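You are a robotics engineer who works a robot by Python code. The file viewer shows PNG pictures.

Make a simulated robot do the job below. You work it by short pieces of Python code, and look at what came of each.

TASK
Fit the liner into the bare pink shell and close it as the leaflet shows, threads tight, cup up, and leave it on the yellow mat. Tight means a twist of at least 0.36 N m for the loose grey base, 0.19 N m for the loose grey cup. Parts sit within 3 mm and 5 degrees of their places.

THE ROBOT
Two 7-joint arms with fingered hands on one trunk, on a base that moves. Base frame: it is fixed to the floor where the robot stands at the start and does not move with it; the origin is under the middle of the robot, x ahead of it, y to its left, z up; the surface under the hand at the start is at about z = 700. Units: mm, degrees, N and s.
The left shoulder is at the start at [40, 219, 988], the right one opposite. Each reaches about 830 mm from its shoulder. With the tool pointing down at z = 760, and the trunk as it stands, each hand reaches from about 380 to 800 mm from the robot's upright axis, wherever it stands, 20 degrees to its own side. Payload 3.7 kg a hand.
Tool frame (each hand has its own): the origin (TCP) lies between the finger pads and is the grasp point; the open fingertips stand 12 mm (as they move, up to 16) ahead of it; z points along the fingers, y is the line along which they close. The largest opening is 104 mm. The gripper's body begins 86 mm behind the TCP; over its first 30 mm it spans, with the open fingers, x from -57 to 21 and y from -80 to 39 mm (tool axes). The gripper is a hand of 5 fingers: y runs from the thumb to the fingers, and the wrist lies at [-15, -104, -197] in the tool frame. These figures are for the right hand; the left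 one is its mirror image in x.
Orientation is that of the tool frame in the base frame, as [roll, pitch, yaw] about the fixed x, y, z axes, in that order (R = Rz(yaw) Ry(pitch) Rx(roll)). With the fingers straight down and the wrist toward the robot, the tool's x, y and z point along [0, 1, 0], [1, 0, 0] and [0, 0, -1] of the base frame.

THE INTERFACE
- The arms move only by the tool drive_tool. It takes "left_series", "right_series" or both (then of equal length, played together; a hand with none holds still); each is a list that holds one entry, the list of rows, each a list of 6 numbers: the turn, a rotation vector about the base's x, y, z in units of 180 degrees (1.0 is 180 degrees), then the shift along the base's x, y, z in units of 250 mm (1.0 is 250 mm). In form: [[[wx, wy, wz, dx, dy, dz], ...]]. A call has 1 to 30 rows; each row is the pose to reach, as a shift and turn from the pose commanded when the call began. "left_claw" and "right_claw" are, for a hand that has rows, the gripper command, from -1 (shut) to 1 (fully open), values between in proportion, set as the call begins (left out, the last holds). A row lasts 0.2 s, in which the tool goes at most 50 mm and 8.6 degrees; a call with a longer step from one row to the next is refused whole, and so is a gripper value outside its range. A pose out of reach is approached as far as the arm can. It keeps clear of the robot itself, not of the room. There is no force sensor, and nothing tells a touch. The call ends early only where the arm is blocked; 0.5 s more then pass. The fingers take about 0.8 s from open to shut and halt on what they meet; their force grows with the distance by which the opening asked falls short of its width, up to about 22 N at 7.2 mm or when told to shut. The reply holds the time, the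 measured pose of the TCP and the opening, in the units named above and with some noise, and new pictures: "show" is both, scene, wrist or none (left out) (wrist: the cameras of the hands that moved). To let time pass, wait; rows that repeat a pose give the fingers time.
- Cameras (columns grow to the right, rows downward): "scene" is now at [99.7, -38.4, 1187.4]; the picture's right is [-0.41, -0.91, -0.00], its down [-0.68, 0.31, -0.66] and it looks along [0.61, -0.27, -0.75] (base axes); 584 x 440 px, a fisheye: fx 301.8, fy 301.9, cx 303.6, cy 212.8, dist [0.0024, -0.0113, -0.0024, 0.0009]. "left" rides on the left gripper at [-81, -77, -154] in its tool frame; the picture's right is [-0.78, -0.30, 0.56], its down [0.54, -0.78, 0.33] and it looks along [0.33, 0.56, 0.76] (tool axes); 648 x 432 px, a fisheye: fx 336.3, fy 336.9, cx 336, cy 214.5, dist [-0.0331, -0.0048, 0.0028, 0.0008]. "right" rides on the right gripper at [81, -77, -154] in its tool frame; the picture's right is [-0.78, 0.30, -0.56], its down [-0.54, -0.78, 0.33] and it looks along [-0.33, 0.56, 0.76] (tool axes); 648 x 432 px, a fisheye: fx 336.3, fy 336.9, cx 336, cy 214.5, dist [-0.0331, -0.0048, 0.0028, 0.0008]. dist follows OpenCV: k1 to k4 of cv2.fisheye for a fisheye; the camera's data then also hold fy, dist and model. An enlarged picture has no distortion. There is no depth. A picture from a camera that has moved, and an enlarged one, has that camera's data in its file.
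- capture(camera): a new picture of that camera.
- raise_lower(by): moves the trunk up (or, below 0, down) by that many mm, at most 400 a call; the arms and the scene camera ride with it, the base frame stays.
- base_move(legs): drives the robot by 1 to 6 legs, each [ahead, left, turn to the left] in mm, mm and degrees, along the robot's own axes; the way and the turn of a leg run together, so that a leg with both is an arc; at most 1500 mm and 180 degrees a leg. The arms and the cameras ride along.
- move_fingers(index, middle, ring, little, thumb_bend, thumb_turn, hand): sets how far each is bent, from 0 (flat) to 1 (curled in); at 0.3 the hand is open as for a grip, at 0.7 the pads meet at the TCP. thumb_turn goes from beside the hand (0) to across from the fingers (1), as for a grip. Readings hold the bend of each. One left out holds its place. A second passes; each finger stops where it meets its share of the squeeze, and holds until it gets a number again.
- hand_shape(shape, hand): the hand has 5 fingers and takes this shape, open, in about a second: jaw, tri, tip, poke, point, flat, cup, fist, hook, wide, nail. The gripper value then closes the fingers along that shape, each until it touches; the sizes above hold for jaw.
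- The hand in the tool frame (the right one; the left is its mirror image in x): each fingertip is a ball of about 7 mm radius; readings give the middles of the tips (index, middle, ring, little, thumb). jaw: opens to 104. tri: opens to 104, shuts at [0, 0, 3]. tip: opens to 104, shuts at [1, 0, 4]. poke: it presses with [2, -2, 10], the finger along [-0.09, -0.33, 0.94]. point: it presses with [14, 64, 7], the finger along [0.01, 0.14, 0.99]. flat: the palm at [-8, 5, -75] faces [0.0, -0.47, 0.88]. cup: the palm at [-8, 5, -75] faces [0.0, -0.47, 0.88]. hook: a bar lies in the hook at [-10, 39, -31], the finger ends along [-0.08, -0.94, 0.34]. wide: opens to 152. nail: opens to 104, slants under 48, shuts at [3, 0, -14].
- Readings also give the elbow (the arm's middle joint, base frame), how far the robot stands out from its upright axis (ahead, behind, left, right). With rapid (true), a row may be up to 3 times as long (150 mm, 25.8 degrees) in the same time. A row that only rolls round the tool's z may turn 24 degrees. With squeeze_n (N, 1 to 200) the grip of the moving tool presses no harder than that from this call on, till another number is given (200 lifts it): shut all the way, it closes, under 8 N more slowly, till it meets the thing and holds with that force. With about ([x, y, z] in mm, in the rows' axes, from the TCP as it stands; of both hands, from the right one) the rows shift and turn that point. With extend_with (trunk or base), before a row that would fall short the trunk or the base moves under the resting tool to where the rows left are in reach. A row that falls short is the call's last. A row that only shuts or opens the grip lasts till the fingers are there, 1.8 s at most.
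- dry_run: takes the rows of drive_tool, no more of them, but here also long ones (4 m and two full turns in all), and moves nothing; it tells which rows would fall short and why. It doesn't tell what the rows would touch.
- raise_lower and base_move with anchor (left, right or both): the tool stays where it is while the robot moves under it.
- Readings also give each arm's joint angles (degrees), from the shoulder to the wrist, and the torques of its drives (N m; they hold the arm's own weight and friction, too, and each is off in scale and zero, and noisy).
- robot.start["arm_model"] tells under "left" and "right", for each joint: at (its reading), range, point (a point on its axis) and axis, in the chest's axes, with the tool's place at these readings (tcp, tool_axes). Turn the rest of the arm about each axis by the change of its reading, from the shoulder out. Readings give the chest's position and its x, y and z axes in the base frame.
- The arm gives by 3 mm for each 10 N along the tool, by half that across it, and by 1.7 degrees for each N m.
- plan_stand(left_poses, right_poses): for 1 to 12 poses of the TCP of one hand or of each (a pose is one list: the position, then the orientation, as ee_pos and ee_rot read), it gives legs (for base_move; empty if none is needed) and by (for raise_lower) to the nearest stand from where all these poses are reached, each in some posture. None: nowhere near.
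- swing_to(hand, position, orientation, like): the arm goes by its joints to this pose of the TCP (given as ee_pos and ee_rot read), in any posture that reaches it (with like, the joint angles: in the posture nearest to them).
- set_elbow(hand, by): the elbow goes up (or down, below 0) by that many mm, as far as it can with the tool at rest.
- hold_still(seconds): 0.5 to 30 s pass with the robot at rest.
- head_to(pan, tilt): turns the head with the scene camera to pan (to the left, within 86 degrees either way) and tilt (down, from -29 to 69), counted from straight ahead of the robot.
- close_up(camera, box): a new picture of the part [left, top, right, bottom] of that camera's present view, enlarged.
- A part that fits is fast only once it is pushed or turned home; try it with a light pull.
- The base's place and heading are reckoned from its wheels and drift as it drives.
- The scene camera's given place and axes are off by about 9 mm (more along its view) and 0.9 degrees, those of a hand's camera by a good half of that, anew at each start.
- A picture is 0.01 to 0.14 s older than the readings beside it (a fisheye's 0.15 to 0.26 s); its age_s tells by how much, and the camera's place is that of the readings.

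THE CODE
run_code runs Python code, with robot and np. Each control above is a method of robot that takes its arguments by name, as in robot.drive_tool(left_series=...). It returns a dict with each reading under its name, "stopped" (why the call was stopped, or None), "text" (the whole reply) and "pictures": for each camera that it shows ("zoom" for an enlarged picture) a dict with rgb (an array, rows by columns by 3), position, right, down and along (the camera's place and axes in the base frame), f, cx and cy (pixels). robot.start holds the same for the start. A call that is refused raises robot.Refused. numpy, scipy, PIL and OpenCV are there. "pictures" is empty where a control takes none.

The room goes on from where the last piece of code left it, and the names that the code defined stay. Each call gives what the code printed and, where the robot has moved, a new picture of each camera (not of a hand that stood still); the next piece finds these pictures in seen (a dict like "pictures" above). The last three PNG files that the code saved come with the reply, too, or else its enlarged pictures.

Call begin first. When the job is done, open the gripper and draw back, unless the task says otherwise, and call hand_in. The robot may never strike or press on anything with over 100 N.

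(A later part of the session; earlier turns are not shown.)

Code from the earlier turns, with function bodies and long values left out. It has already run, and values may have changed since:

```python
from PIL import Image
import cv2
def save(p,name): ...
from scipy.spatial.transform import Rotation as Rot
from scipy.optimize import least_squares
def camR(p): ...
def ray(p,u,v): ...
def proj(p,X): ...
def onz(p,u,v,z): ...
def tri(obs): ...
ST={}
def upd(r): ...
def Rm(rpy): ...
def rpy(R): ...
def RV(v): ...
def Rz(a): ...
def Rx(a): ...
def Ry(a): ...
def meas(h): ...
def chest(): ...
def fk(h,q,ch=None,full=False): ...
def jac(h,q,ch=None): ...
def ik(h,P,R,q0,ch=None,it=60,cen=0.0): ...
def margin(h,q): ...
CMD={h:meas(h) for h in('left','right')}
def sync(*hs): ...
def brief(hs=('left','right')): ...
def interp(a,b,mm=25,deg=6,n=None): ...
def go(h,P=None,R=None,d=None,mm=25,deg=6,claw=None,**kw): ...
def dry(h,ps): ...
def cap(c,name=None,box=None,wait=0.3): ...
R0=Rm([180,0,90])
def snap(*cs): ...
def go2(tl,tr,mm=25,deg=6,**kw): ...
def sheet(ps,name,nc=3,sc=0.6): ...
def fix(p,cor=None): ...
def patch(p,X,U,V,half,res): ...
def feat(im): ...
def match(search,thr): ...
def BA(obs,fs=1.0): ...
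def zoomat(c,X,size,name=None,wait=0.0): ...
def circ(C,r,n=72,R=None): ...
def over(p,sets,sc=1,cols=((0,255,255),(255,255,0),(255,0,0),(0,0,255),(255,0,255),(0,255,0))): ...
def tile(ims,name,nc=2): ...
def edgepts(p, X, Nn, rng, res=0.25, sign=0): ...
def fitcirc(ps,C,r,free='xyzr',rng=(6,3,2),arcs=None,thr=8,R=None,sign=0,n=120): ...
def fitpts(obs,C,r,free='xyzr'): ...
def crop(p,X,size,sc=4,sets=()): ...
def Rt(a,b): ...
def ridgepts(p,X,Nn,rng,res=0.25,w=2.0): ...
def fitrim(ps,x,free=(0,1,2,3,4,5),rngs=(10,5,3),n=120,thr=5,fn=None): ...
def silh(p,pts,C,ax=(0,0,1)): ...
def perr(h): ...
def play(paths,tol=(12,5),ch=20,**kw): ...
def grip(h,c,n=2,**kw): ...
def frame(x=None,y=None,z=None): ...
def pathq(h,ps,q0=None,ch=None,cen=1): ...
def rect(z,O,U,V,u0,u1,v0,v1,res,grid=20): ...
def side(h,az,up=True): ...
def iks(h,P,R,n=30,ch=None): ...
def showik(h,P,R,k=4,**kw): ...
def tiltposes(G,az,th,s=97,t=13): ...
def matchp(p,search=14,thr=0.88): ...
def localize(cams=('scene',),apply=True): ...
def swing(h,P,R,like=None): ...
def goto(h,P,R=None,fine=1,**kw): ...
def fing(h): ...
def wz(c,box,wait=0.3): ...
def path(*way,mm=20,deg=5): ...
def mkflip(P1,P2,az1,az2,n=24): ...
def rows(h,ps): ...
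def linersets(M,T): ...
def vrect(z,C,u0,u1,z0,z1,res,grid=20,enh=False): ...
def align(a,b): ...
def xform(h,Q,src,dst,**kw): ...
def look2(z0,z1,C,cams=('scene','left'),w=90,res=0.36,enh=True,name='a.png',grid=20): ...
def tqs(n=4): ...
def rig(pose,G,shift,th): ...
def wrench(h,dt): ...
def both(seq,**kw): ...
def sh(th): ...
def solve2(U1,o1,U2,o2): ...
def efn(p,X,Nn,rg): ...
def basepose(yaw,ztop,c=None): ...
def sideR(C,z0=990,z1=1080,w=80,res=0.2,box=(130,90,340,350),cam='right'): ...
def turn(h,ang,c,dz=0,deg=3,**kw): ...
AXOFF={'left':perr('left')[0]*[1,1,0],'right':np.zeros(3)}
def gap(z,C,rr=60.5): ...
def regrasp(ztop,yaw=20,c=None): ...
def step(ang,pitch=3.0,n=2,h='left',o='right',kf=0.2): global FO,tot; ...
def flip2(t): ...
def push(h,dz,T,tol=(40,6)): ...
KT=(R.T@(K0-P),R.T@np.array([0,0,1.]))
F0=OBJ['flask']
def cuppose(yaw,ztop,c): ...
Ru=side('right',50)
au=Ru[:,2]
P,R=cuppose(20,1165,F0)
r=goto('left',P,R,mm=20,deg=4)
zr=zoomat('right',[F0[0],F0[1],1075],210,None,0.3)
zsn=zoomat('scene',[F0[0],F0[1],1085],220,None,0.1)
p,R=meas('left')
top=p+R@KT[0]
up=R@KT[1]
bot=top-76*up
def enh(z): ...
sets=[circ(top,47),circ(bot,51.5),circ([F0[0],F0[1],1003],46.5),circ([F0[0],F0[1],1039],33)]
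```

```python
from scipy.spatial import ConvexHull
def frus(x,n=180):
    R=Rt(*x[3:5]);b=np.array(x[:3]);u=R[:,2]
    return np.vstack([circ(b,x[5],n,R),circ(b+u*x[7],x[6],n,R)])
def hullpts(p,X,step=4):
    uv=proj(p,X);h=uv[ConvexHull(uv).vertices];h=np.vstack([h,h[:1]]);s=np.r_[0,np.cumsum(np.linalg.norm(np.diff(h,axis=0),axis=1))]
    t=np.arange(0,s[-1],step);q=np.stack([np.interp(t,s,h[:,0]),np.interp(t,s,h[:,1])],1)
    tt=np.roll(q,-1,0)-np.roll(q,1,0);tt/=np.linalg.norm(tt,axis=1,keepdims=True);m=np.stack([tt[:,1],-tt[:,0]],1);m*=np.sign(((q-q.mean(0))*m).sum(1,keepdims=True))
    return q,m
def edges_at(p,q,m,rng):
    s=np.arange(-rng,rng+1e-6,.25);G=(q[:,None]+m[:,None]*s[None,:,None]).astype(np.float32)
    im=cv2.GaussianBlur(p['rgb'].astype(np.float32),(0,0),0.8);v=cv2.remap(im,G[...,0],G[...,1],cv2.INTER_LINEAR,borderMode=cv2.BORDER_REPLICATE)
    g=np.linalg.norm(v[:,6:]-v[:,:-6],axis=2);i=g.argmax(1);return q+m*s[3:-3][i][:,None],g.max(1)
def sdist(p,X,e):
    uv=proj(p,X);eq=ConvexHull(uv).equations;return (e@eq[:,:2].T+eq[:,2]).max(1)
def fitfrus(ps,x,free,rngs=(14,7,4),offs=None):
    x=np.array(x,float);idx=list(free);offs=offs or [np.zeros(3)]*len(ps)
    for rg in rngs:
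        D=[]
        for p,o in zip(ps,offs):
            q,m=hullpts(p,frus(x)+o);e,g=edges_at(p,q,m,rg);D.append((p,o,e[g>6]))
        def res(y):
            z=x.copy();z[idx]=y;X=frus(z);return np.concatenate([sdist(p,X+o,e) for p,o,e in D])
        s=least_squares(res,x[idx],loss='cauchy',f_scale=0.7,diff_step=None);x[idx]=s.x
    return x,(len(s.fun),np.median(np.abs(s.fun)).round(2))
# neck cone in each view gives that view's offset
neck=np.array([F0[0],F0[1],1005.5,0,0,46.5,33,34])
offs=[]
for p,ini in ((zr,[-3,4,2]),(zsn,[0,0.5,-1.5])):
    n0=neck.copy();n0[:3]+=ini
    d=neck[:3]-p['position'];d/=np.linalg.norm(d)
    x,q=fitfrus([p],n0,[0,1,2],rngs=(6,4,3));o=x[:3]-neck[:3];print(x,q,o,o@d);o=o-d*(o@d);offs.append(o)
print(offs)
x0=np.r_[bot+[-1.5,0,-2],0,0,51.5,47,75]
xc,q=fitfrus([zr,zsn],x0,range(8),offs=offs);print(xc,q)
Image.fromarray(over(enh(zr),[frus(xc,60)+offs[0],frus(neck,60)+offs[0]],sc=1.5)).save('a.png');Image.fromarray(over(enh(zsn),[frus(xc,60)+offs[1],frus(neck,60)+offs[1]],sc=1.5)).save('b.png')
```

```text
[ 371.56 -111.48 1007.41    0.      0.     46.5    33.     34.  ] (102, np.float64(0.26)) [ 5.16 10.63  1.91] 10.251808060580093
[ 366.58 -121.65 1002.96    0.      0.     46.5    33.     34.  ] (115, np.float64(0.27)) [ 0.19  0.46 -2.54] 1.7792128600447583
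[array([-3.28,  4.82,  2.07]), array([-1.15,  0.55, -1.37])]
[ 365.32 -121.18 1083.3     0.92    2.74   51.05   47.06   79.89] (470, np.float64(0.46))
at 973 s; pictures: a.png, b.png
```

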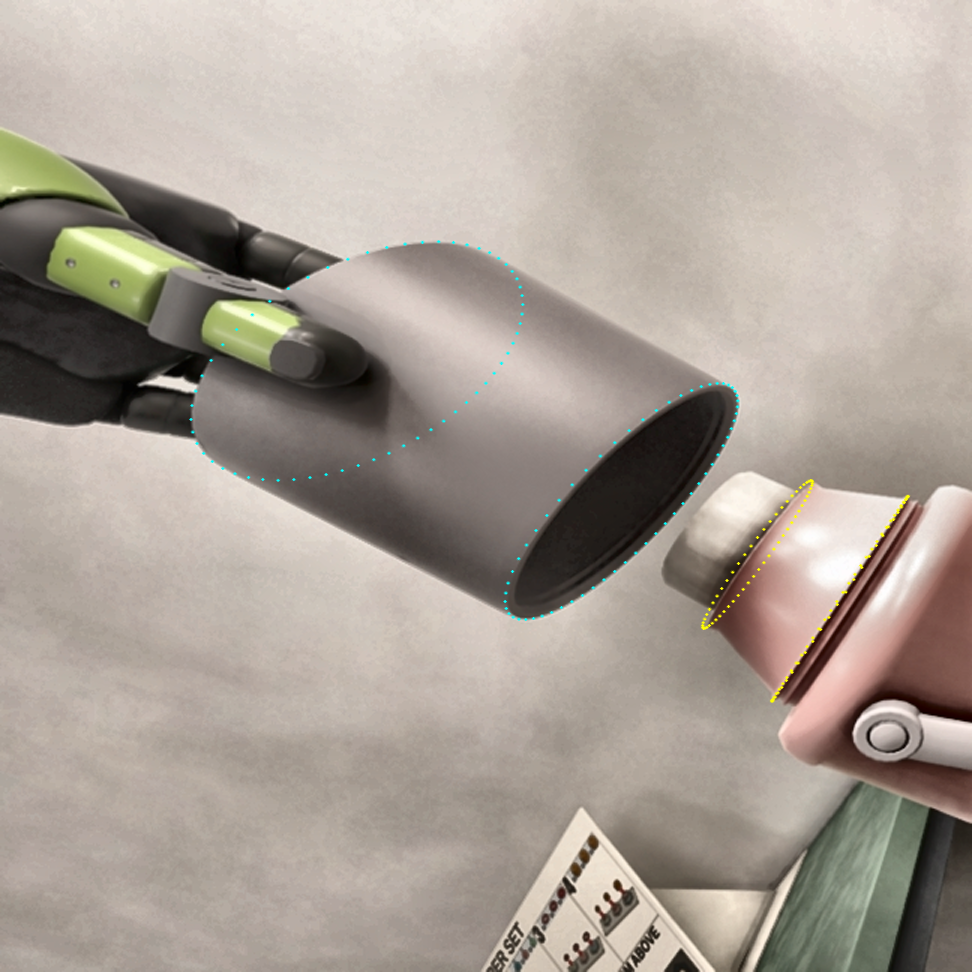

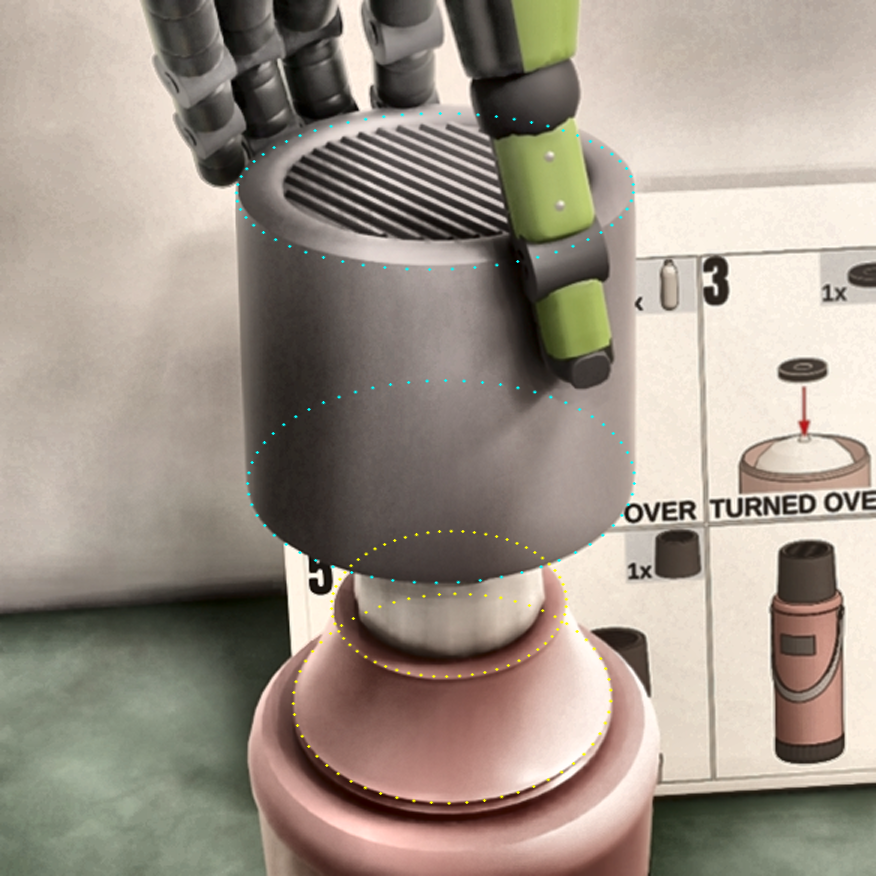

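```python
u=Rt(*xc[3:5])[:,2];p,R=meas('left')
KB=(R.T@(xc[:3]-p),R.T@u);print(KB,KT)
Q=align(u,[0,0,1])
r=xform('left',Q,xc[:3],[F0[0],F0[1],1070],mm=6,deg=1.5)
r=go('left',d=[0,0,-50],mm=8)
def cupnow():
    p,R=meas('left');b=p+R@KB[0];u=R@KB[1];v=Rot.from_matrix(align([0,0,1],u)).as_rotvec(degrees=True);return np.r_[b,v[:2]]
def cupfit(x0=None,free=(0,1,2,3,4)):
    global zr,zsn
    x0=np.r_[cupnow(),51.05,47.06,79.9] if x0 is None else x0
    zr=zoomat('right',[F0[0],F0[1],1040],200,None,0.3);zsn=zoomat('scene',[F0[0],F0[1],1040],210,None,0.1)
    x,q=fitfrus([zr,zsn],x0,free,offs=offs,rngs=(10,6,4));print('pred',x0[:5],'fit',x,q)
    return x
xc=cupfit()
ims=[vrect(z,F0+o,-80,80,960,1120,0.33,enh=True)[0] for z,o in ((zsn,offs[1]),(zr,offs[0]))];tile(ims,'a.png',2)
Image.fromarray(over(enh(zr),[frus(xc,60)+offs[0],frus(neck,60)+offs[0]],sc=1.5)).save('b.png')
```

```text
(array([17.55, -0.98, 63.28]), array([-0.21,  0.04, -0.98])) (array([  3.68,   0.42, -15.98]), array([-0.17,  0.  , -0.98]))
pred [ 366.23 -123.68 1019.88    0.22    0.29] fit [ 366.5  -122.6  1020.44   -0.05   -1.91   51.05   47.06   79.9 ] (464, np.float64(0.79))
at 975 s; pictures: scene, left, a.png, b.png
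```

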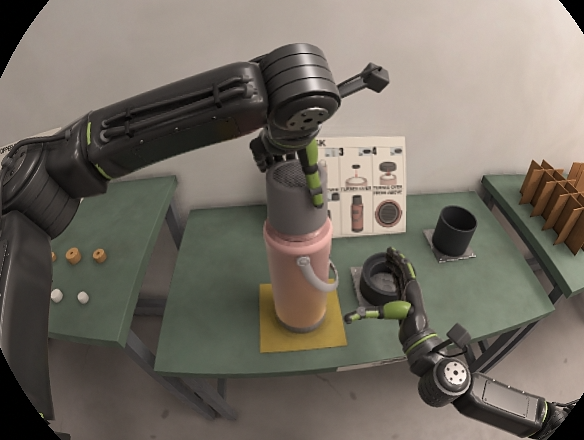

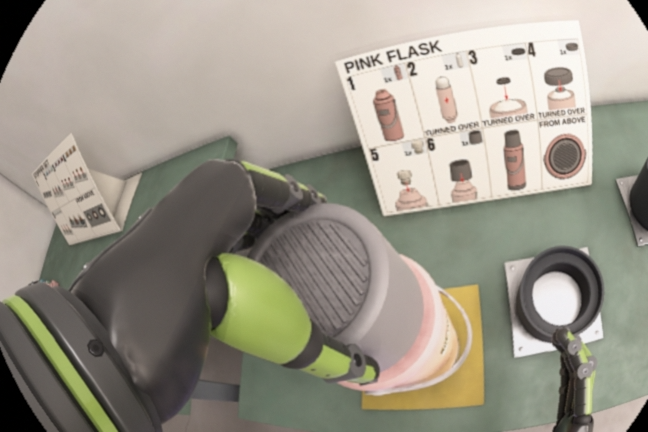

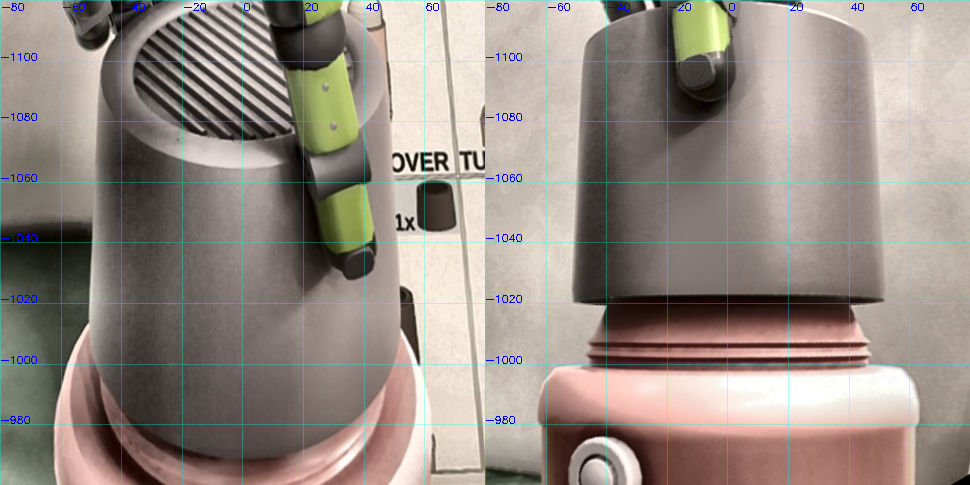

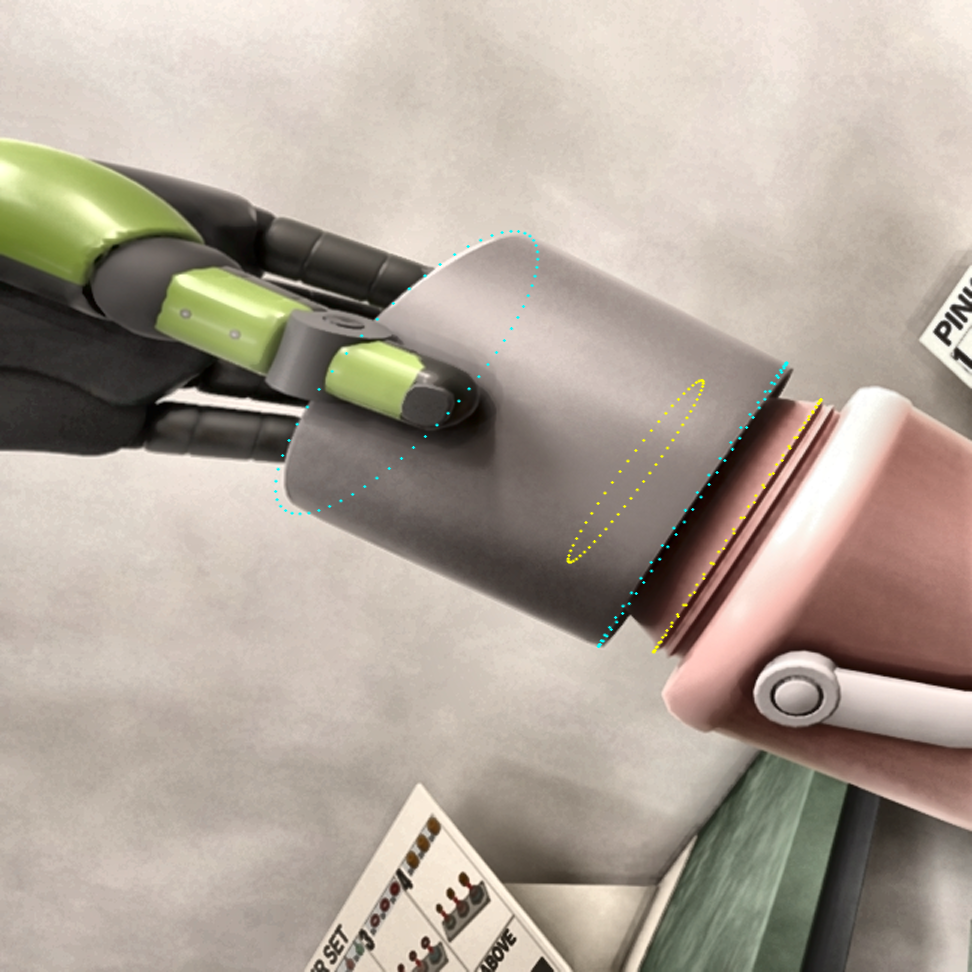

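```python
r=go('left',d=[0,0,-8],mm=4);T0=tqs(3);print(cupnow(),perr('left'))
for k in range(10):
    w=push('left',-1.5,T0);print('   ',cupnow())
    if w[2]<-2.5: break
zr=zoomat('right',[F0[0],F0[1],1010],150,None,0.3);zsn=zoomat('scene',[F0[0],F0[1],1020],190,None,0.1)
ims=[vrect(z,F0+o,-75,75,950,1080,0.3,enh=True)[0] for z,o in ((zsn,offs[1]),(zr,offs[0]))];tile(ims,'a.png',2)
```

```text
[ 366.73 -123.28 1011.98    0.22    0.29] (array([ 0.56,  0.34, -1.23]), array([-0.01,  0.01,  0.23]))
[-0.72 -0.29 -0.7  -0.06  0.07  0.05] [365.3, -127.2, 1077.7] [-0.84  0.94  0.47]
    [ 365.44 -122.64 1012.19    0.26    0.2 ]
[-0.68  1.12 -0.57 -0.32 -0.06 -0.17] [366.0, -128.9, 1075.8] [-0.14 -0.76  0.07]
    [ 366.03 -124.38 1010.28    0.22    0.29]
[-1.83  0.02 -0.51 -0.12 -0.11  0.  ] [365.8, -127.2, 1073.9] [-0.34  0.94 -0.33]
    [ 365.79 -122.57 1008.39    0.32    0.32]
[-0.88  1.2  -0.5  -0.3   0.01 -0.15] [366.0, -127.7, 1073.2] [-0.14  0.44  0.47]
    [ 366.14 -123.14 1007.69    0.26    0.2 ]
[-1.52 -1.34 -0.92  0.16  0.32  0.25] [365.3, -127.6, 1071.1] [-0.84  0.54 -0.13]
    [ 365.79 -123.04 1005.59    0.26   -0.11]
[-0.98 -0.39 -3.11  0.02  0.28  0.17] [365.6, -127.8, 1071.0] [-0.54  0.34  1.27]
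    [ 366.09 -123.24 1005.49    0.26   -0.11]
at 984 s; pictures: scene, left, a.png
```

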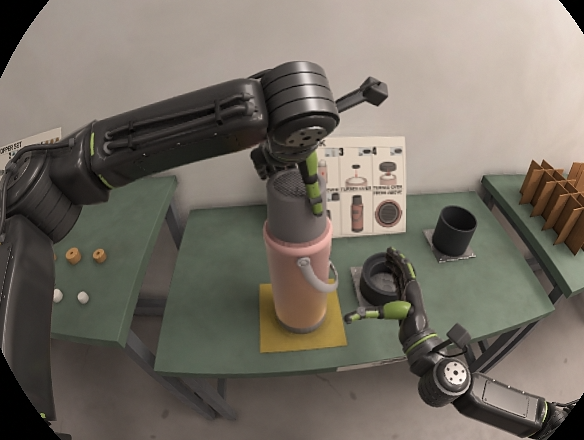

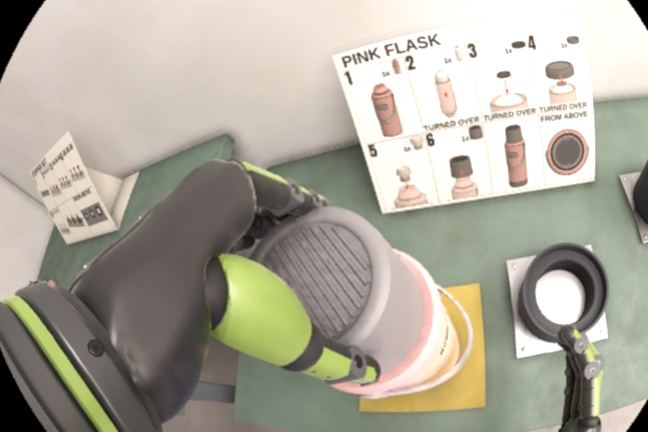

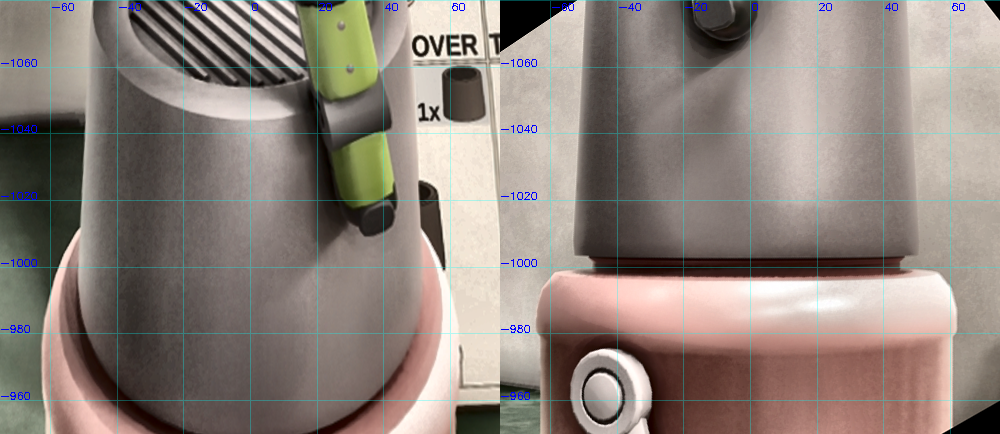

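```python
AXOFF['left']=np.zeros(3)
# axis of rotation in commanded coordinates = commanded cup centre
cc=CMD['left'][0]+CMD['left'][1]@KB[0];print(cc)
ctot=0;ims=[]
def sideview():
    z=zoomat('right',[F0[0],F0[1],995],150,None,0.3);return vrect(z,F0+offs[0],-75,75,955,1025,0.25,enh=True)[0]
ims.append(sideview())
for k in range(4):
    r=turn('left',-15,cc,dz=-3*15/360,deg=3);ctot+=15
    t=tqs(1);print(ctot,t['left'][4:],wrench('left',t['left']-T0['left']),cupnow(),perr('left')[0])
    if k%2==1: ims.append(sideview())
    if r['bad']: break
tile(ims,'a.png',1)
```

```text
[ 366.19 -123.62 1004.22]
15 [-0.42  0.03  0.12] [ 0.62 -0.17 -3.3  -0.12  0.2  -0.08] [ 365.76 -123.13 1004.98    0.12   -0.19] [-0.87  0.67  0.89]
30 [-0.74  0.18  0.11] [ 0.54  0.7  -3.61 -0.49 -0.15 -0.24] [ 366.18 -122.74 1005.08    0.22    0.06] [-0.08  1.01  1.12]
45 [-0.61  0.42  0.07] [ 0.16 -0.05 -3.1  -0.59 -0.08 -0.35] [ 365.06 -123.77 1004.76    0.05    0.09] [-1.05  0.18  0.94]
60 [-0.38  0.52  0.06] [-0.09 -1.24 -1.8  -0.48  0.1  -0.41] [ 366.31 -124.22 1005.36   -0.21    0.05] [0.25 0.03 1.67]
at 991 s; pictures: scene, left, a.png
```

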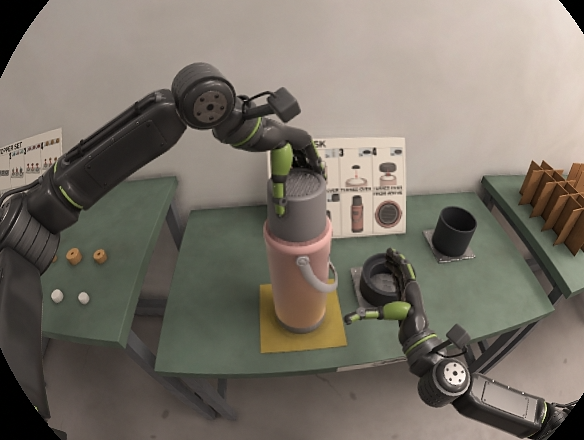

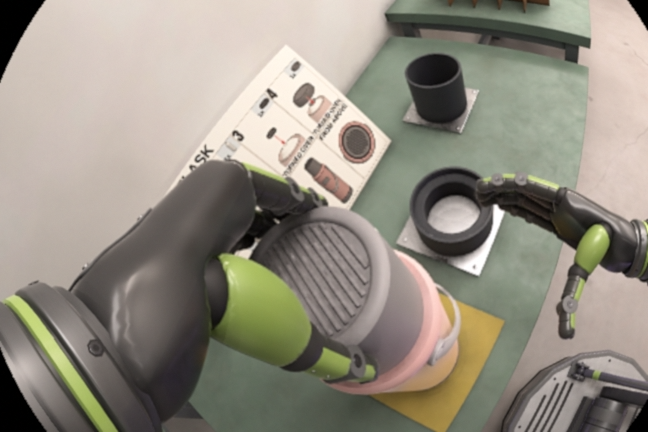

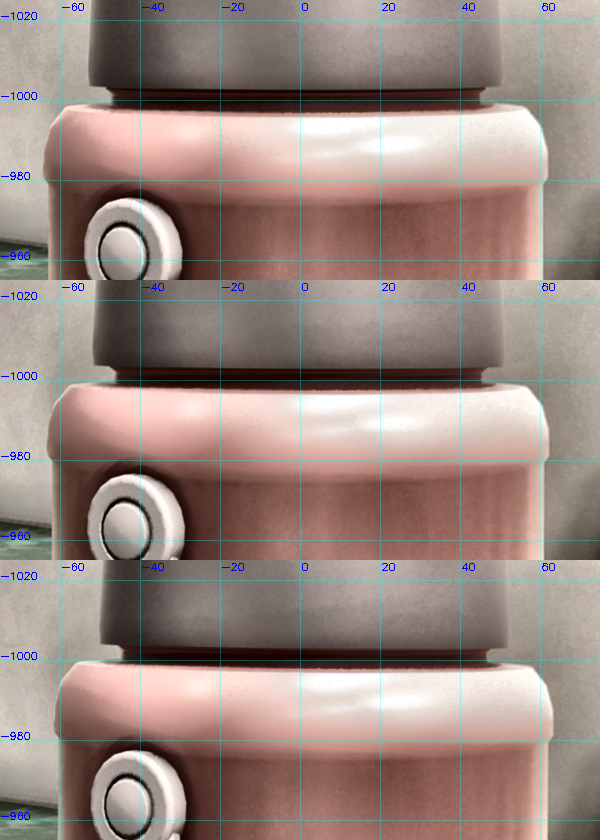

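```python
r=go('left',d=np.array([-0.57,0.82,0])*1.2,mm=1)
sync('right');Pg=np.array([F0[0],F0[1],803.])
r=goto('right',Pg-au*115,Ru,mm=15,fine=0);print(r['bad'],ST['right_ee_pos'])
r=goto('right',Pg-au*60,Ru,mm=12);print(r['bad'],ST['right_ee_pos'],ST['right_joint angles'])
z=zoomat('scene',[F0[0],F0[1]-30,800],330,None,0.2);Image.fromarray(over(z,[circ(Pg,60.5)],sc=1.5)).save('a.png')
```

```text
False [293.3, -208.9, 804.2]
False [328.2, -168.0, 803.1] [-3.7, 24.9, -36.0, 102.2, 95.2, 25.7, 14.1]
at 997 s; pictures: scene, right, a.png
```

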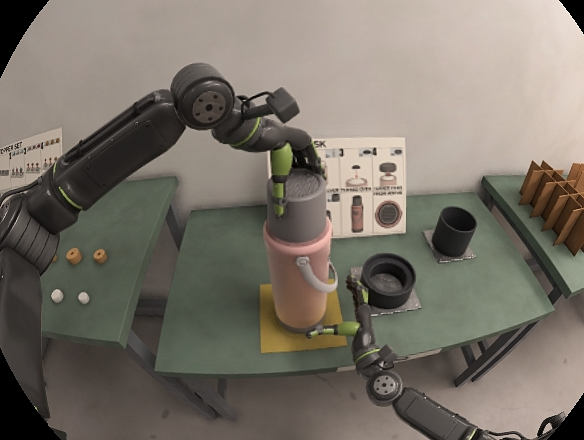

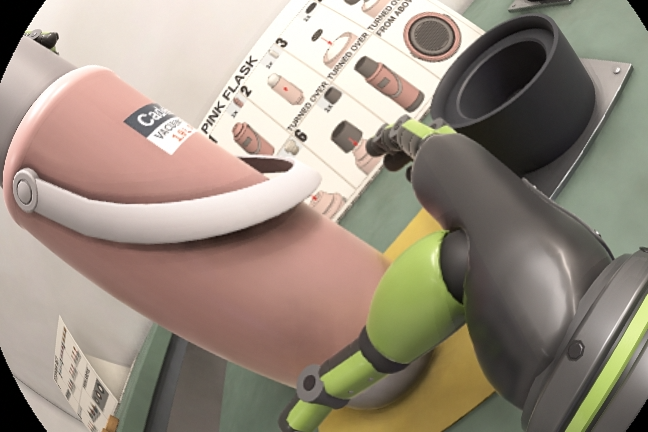

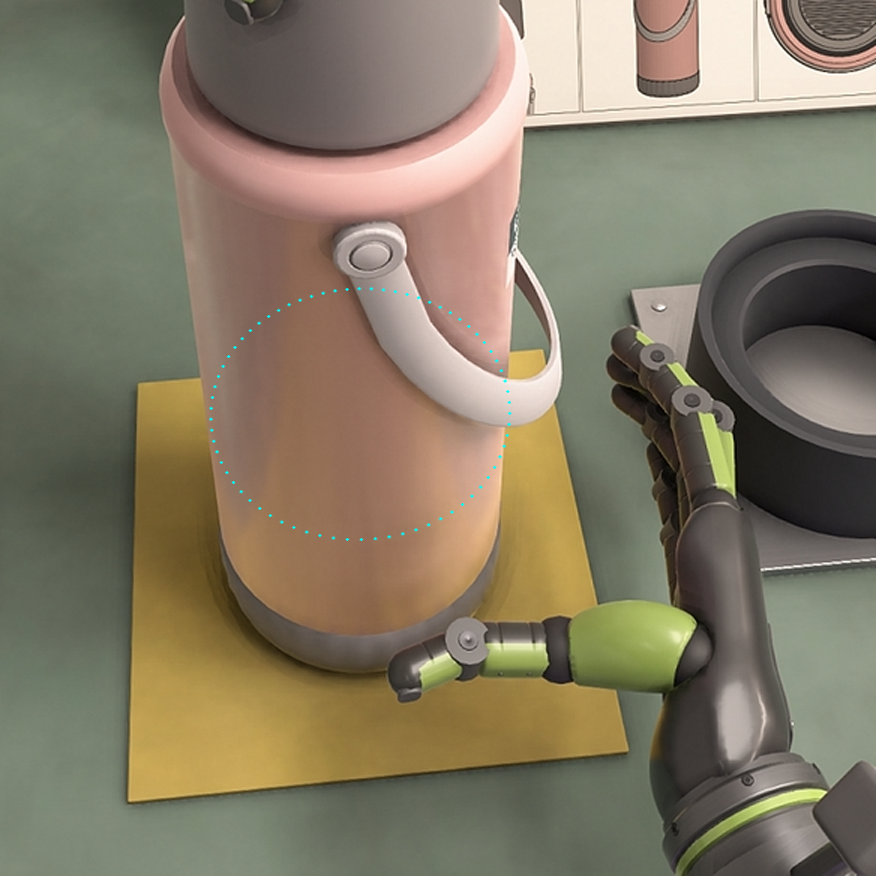

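```python
Pg=np.array([F0[0],F0[1]+1,803.])
r=goto('right',Pg-au*20,Ru,mm=10);TR=tqs(3)
for d in (12,7,3):
    r=goto('right',Pg-au*d,Ru,mm=4,fine=0);t=tqs(1);print(d,wrench('right',t['right']-TR['right']),wrench('left',t['left']-TR['left'])[:3],ST['right_ee_pos'])
TR=tqs(3);TR0=TR['right']
for c in (0.85,0.75,0.68):
    r=grip('right',c,3);t=tqs(1);fing('right');print(c,wrench('right',t['right']-TR0),wrench('left',t['left']-TR['left'])[:3],perr('right')[0])
```

```text
12 [-1.85 -0.7   0.76 -0.13  0.31 -0.  ] [-1.59  1.03 -0.75] [358.0, -129.0, 800.8]
7 [-0.42  0.03  0.74 -0.06  0.18 -0.05] [-0.76  0.73 -0.64] [363.2, -126.3, 803.4]
3 [ 0.76  1.99 -0.11 -0.02  0.02 -0.35] [-0.34  0.52 -0.41] [364.0, -124.2, 803.1]
right w 140.7 [0.19, 0.2, 0.17, 0.06, 0.0, 1.0] [[6.2, 76.5, -9.5], [-10.4, 77.3, -8.1], [-27.6, 77.8, -10.8], [-44.1, 73.6, -32.9], [0.6, -78.7, -10.0]]
0.85 [ 0.41  0.34 -0.41  0.15 -0.24 -0.01] [-0.58  1.23 -0.3 ] [-0.47 -0.89  0.1 ]
right w 132.3 [0.22, 0.22, 0.2, 0.12, 0.0, 1.0] [[5.7, 72.6, -6.7], [-10.9, 74.2, -5.3], [-27.7, 74.2, -9.0], [-42.9, 68.8, -28.7], [1.1, -70.5, -6.6]]
0.75 [-1.47 -0.7   0.72 -0.12  0.27  0.04] [-0.78  0.87 -0.35] [-0.47 -0.79  0.1 ]
right w 127.2 [0.24, 0.24, 0.22, 0.18, 0.0, 1.0] [[6.3, 70.8, -3.4], [-11.7, 70.4, -3.5], [-28.6, 72.0, -7.7], [-41.4, 66.2, -25.2], [0.0, -70.7, -4.5]]
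0.68 [-0.36  0.85 -0.63  0.13 -0.11 -0.23] [-2.13  1.96  0.13] [-0.47 -0.99  0.  ]
at 1013 s; pictures: scene, right
```

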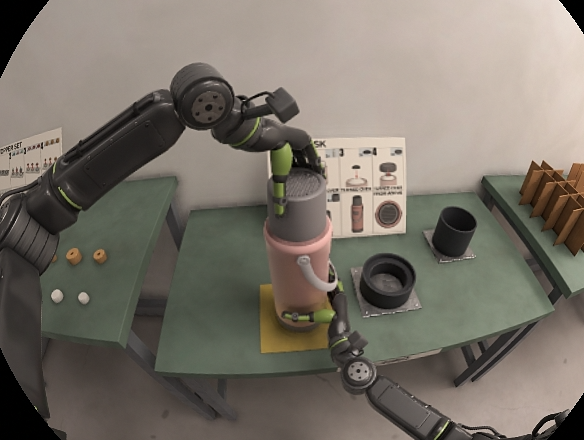

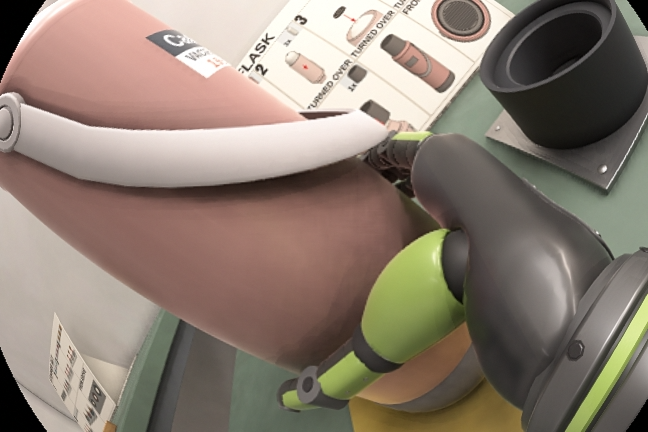

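```python
for c in (0.6,0.54,0.45,-1):
    r=grip('right',c,4);t=tqs(2);fing('right');w=wrench('right',t['right']-TR0);print(c,w,wrench('left',t['left']-TR['left'])[:3],perr('right')[0],perr('left')[0])
    if np.linalg.norm(w[:2])>5: break
z=zoomat('scene',[F0[0],F0[1]-10,800],300,None,0.2);Image.fromarray(over(z,[circ(Pg,60.5)],sc=1.5)).save('a.png')
```

```text
right w 122.6 [0.26, 0.25, 0.24, 0.19, 0.0, 0.99] [[5.6, 67.7, -3.5], [-11.6, 68.2, -1.1], [-27.7, 67.8, -5.8], [-43.1, 65.0, -25.4], [0.4, -68.6, -4.0]]
0.6 [-0.23 -0.22  0.46 -0.06  0.2   0.07] [-2.7   2.24  0.01] [ 0.03 -0.49  0.8 ] [-0.66  1.05  0.67]
right w 117.2 [0.28, 0.27, 0.27, 0.28, 0.17, 0.97] [[6.3, 64.8, -1.1], [-10.2, 64.0, 1.3], [-27.5, 64.1, -1.9], [-42.2, 58.3, -20.5], [0.4, -65.2, -0.4]]
0.54 [ 2.29  0.01 -0.13  0.18 -0.26  0.15] [-2.57  2.06  0.25] [-1.37 -1.69  0.  ] [-0.66  0.95  0.77]
right w 113.6 [0.28, 0.28, 0.28, 0.29, 0.38, 0.97] [[6.8, 64.5, -1.1], [-11.6, 63.7, 2.6], [-27.8, 63.8, -2.1], [-42.3, 57.8, -20.0], [0.8, -64.7, -0.8]]
0.45 [ 2.8   2.55  0.94  0.09  0.31 -0.26] [-2.73  1.11  1.55] [-1.17 -1.49  0.3 ] [-0.46  0.95  0.47]
right w 112.8 [0.29, 0.28, 0.28, 0.29, 0.36, 0.97] [[5.8, 62.7, -1.0], [-11.5, 63.1, 0.7], [-27.0, 63.1, -1.5], [-42.3, 57.8, -20.0], [0.2, -64.8, 0.2]]
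-1 [ 3.65  0.96  1.84 -0.05  0.61 -0.06] [-3.86  2.21  0.36] [-1.47 -0.89  0.4 ] [-0.26  1.15  0.37]
at 1023 s; pictures: scene, right, a.png
```

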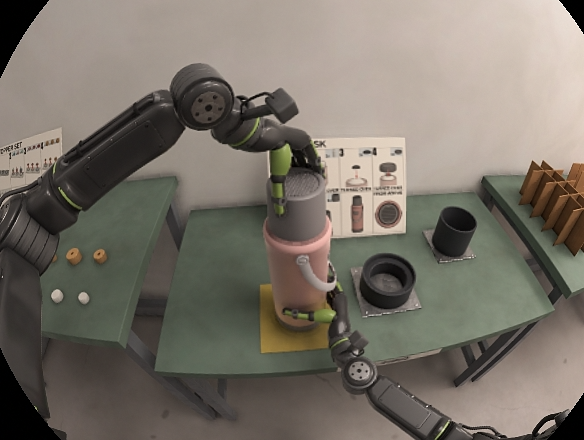

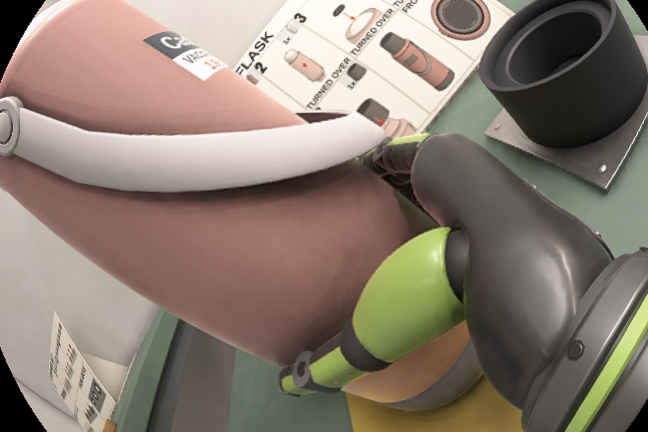

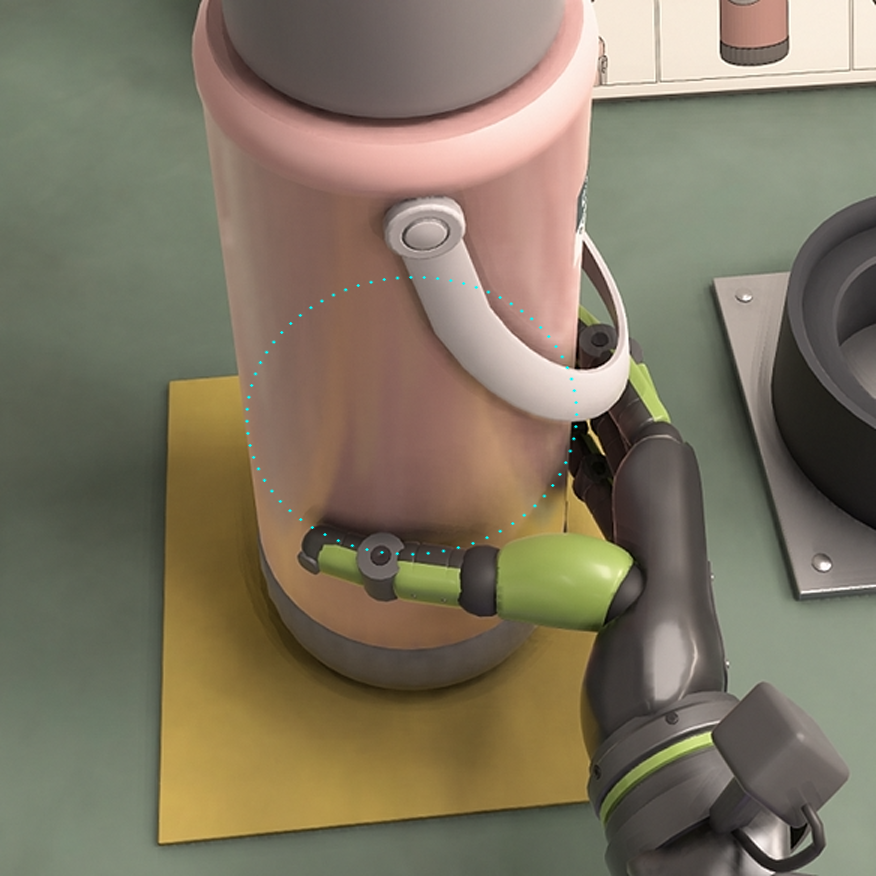

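```python
r=go('right',d=-au*0.8+[-0.4,0,0],mm=1);t=tqs(2);print(wrench('right',t['right']-TR0));TR1=t['right']
C=F0.copy()
def cstep(ang,n=1,pitch=3.0,deg=3):
    global ctot
    r=turn('left',-ang,cc,dz=-pitch*ang/360,deg=deg,tol=(20,6));ctot+=ang
    t=tqs(n);w=wrench('right',t['right']-TR1);P=meas('right')[0];mz=w[5]+np.cross((P-C)/1000,w[:3])[2]
    print('%4d yaw %6.1f'%(ctot,ST['left_ee_rot'][2]-90),'t5-7',t['left'][4:],'right F',w[:3].round(1),'Mz %.2f'%mz,'err',perr('left')[0].round(1),perr('left')[1].round(1),perr('right')[1].round(1),'w',ST['left_width'])
    return t['left'][6],r['bad']
cc=CMD['left'][0]+CMD['left'][1]@KB[0];print(cc)
for k in range(4):
    t7,bad=cstep(12.5)
    if bad or t7<-0.05: break
print(cupnow(),ST['left_joint angles'])
```

```text
[-1.03 -0.61  1.28 -0.07  0.43 -0.08]
[ 365.51 -122.63 1003.72]
  72 yaw  -52.7 t5-7 [0.16 0.21 0.11] right F [-0.   2.2 -3.3] Mz 0.02 err [-0.6  1.3  0.7] [-0.5  0.   0.3] [ 0.2  0.1 -0.4] w 95.7
  85 yaw  -65.2 t5-7 [0.08 0.46 0.1 ] right F [-0.7  1.5 -0.7] Mz 0.38 err [-0.9  1.9  0.7] [-0.4  0.2  0.3] [ 0.1  0.2 -0.1] w 95.6
  97 yaw  -77.9 t5-7 [0.17 0.48 0.06] right F [-1.8  2.2 -2.2] Mz 0.05 err [-1.4  1.1  1.1] [-0.8  0.4  0.2] [ 0.   0.2 -0.2] w 96.3
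 110 yaw  -90.5 t5-7 [0.41 0.59 0.06] right F [ 2.2  2.9 -2.9] Mz 0.30 err [-0.8  0.4  0.9] [-0.3  0.2 -0. ] [ 0.1  0.2 -0.2] w 95.5
[ 364.5  -122.52 1004.18   -0.1    -0.11] [92.2, 9.3, -64.4, 55.8, 111.3, -89.2, -34.9]
at 1032 s; pictures: scene, left
```

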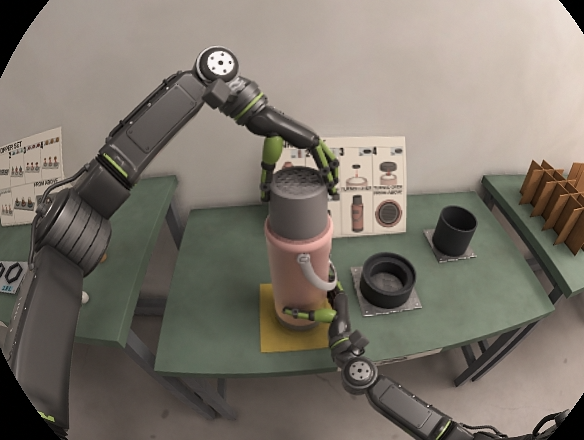

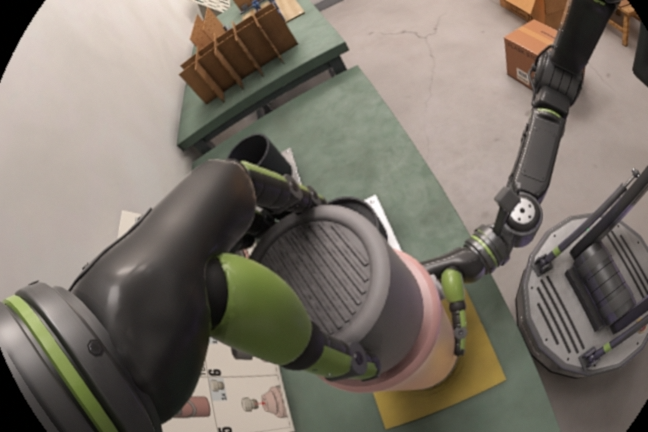

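```python
CC=np.array([365.3,-122.4,0.])
def cregrasp(zb,yaw=20):
    global cc
    r=grip('left',0.45,3);r=grip('left',0.8,2)
    sync('left');AXOFF['left']=np.zeros(3)
    r=go('left',d=[0,0,6],mm=6);cur=ST['left_ee_rot'][2]-90
    r=turn('left',yaw-cur,CC,deg=7)
    R=Rz(yaw)@R0@Ry(-11);P=np.array([CC[0],CC[1],zb+80])-R@KT[0]
    r=goto('left',P,R,mm=4);upd(robot.hold_still(seconds=0.5));tb=tqs(2)
    r=grip('left',0.42,3);r=grip('left',-1,6);fing('left')
    t=tqs(2);print('after grip',wrench('left',t['left']-tb['left']),tb['left'][6],t['left'][6],perr('left'),wrench('right',t['right']-TR1)[:3])
    cc=CC-perr('left')[0]*[1,1,0]
    return tb
tb=cregrasp(1004)
```

```text
left w 90.8 [0.3, 0.33, 0.36, 0.32, 0.45, 0.98] [[-7.1, 58.1, 2.9], [11.4, 55.2, 4.7], [27.8, 52.3, 0.5], [42.9, 55.4, -17.9], [0.1, -48.2, 2.9]]
after grip [-2.36 -0.61 -2.48 -0.03  0.19  0.01] 0.11 0.05 (array([ 0.31, -0.4 ,  0.69]), array([ 0.16, -0.15, -0.06])) [ 2.64  0.88 -2.97]
at 1048 s; pictures: scene, left
```

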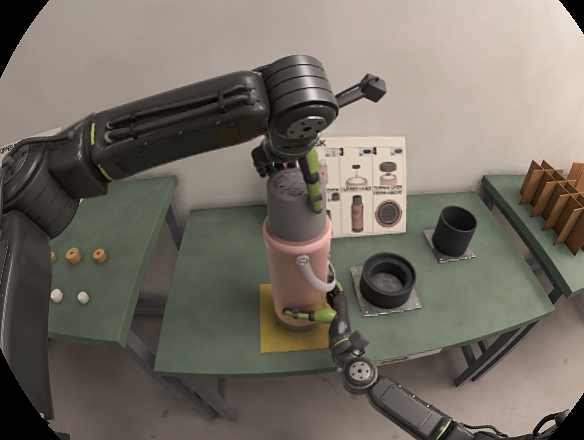

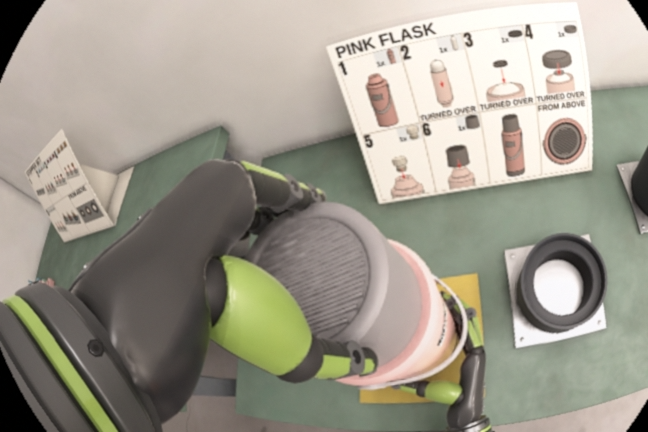

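```python
zs2=zoomat('scene',[F0[0],F0[1],1020],190,None,0.2)
ims=[vrect(z,F0+offs[1],-75,75,900,1110,0.3,enh=True)[0] for z in (zsn,zs2)];tile(ims,'a.png',2)
print(zsn['position'],zs2['position'])
# shift of the flask lug and shoulder between the two pictures
g=[cv2.cvtColor(vrect(z,F0+offs[1],-70,70,880,945,0.25,grid=1000)[0],cv2.COLOR_RGB2GRAY).astype(np.float32) for z in (zsn,zs2)]
print(cv2.phaseCorrelate(g[0],g[1]))
```

```text
[ -27.86  -96.5  1348.13] [ -27.56  -95.49 1348.44]
((-0.466187455638817, -0.4645172450903772), 0.03641021810931924)
at 1048 s; pictures: a.png
```

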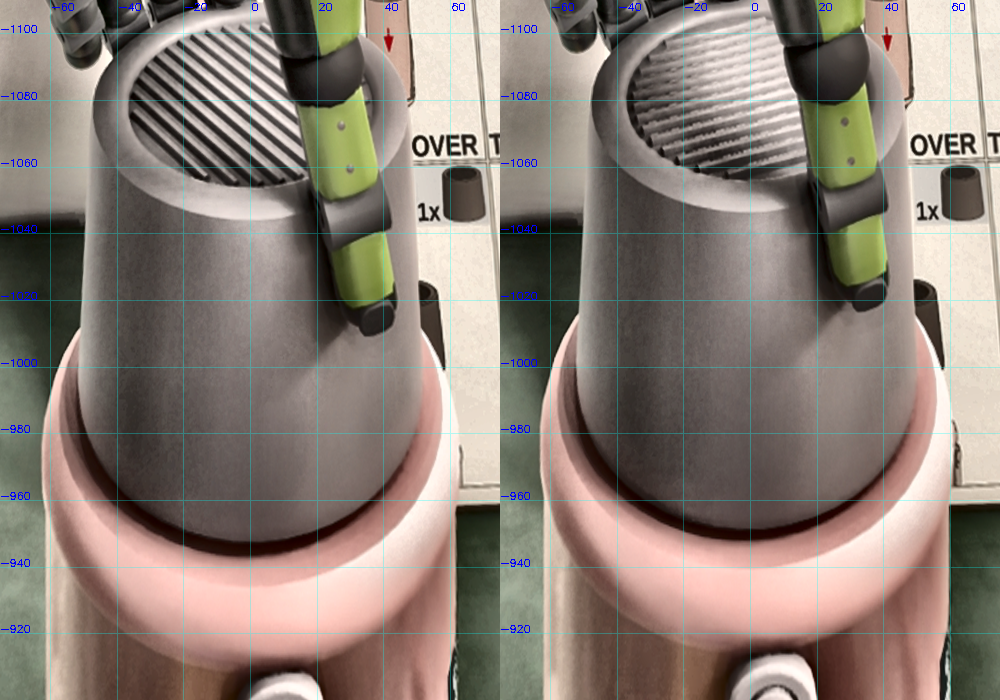

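```python
z3=zoomat('scene',[F0[0],F0[1]-10,800],300,None,0.2)
ims=[rect(q,np.array([0,0,702.]),np.array([0,-1.,0]),np.array([-1.,0,0]),20,225,-400,-255,0.4,20) for q in (z,z3)];tile(ims,'a.png',2)
ims=[vrect(q,F0+offs[1],-75,75,860,960,0.3)[0] for q in (z,z3)];tile(ims,'b.png',2)
```

```text
at 1048 s; pictures: a.png, b.png
```

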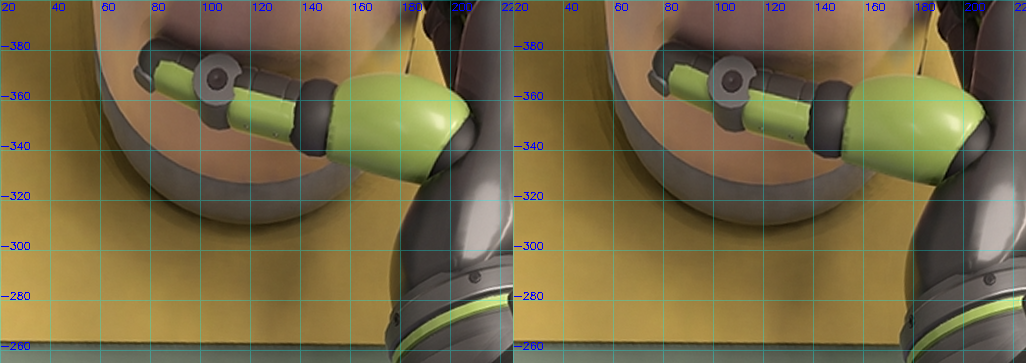

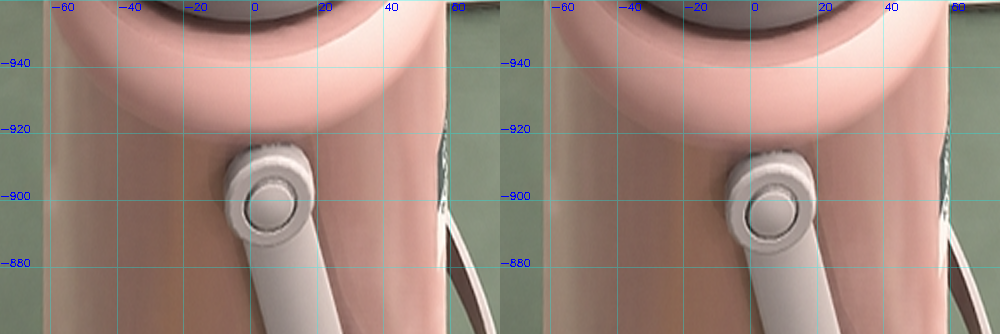

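```python
CC=np.array([370.3,-121.2,0.]);C=np.array([370.3,-121.2,997.])
r=go('left',d=[1.2,0.2,0],mm=1)
cc=CC-perr('left')[0]*[1,1,0]*0.5
for k in range(11):
    t7,bad=cstep(10)
    if bad or t7<-0.06: break
print(ST['left_joint angles'])
```

```text
120 yaw   10.0 t5-7 [-0.22  0.13  0.05] right F [ 1.5  1.1 -1.7] Mz 0.13 err [ 0.3  1.8 -1. ] [ 0.2 -0.4  0.1] [-0.1  0.2 -0.1] w 90.2
 130 yaw   -0.4 t5-7 [-0.38  0.13  0.06] right F [ 2.2  0.4 -2.5] Mz 0.26 err [ 0.4 -0.6 -0.8] [-0.1 -0.2 -0.4] [-0.2  0.1 -0.1] w 88.0
 140 yaw   -9.9 t5-7 [-0.45  0.26  0.1 ] right F [ 3.7  2.8 -3.6] Mz 0.13 err [-1.1 -0.8 -1.6] [ 0.1 -0.2  0.1] [-0.1  0.2 -0.2] w 85.8
 150 yaw  -20.4 t5-7 [-0.63  0.22  0.03] right F [ 0.2 -0.5 -1. ] Mz 0.39 err [-0.5  0.5 -0.5] [-0.1 -0.2 -0.4] [-0.1  0.2 -0.2] w 87.4
 160 yaw  -29.8 t5-7 [-0.75  0.53  0.04] right F [ 0.4  0.3 -3.1] Mz 0.33 err [-1.2  0.6  0.1] [-0.2  0.3  0.2] [-0.   0.1 -0.2] w 65.6
 170 yaw  -39.9 t5-7 [-0.66  0.66  0.05] right F [ 1.8 -0.6 -2.8] Mz 0.45 err [-1.5  1.2  0.1] [0.1 0.1 0.1] [ 0.2  0.3 -0.1] w 65.9
 180 yaw  -50.2 t5-7 [-0.52  0.63 -0.02] right F [ 0.4 -1.  -2.3] Mz 0.51 err [-1.2  0.3 -1.5] [-0.   0.4 -0.2] [-0.   0.2 -0.1] w 92.3
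 190 yaw  -60.1 t5-7 [-0.37  0.77  0.03] right F [-0.8 -1.1 -1.8] Mz 0.39 err [-1.6  0.7  0.2] [ 0.2  0.1 -0.1] [ 0.   0.3 -0.1] w 92.1
 200 yaw  -70.0 t5-7 [-0.3   0.81 -0.03] right F [-2.1 -0.  -1.5] Mz 0.16 err [-0.8  1.8  0. ] [-0.   0.4 -0. ] [ 0.   0.3 -0.1] w 65.6
 210 yaw  -80.2 t5-7 [-0.36  0.83 -0.04] right F [-1.5  0.4 -1.2] Mz 0.31 err [-0.7  1.  -0.1] [ 0.2  0.2 -0.2] [ 0.2  0.3 -0.1] w 87.4
 220 yaw  -89.9 t5-7 [ 0.02  0.86 -0.03] right F [-2.6  0.6 -1.9] Mz 0.18 err [-0.2  1.4  1.1] [0.1 0.2 0.1] [ 0.2  0.2 -0.1] w 88.8
[93.5, 8.7, -66.2, 54.7, 110.8, -90.1, -35.5]
at 1067 s; pictures: scene, left
```

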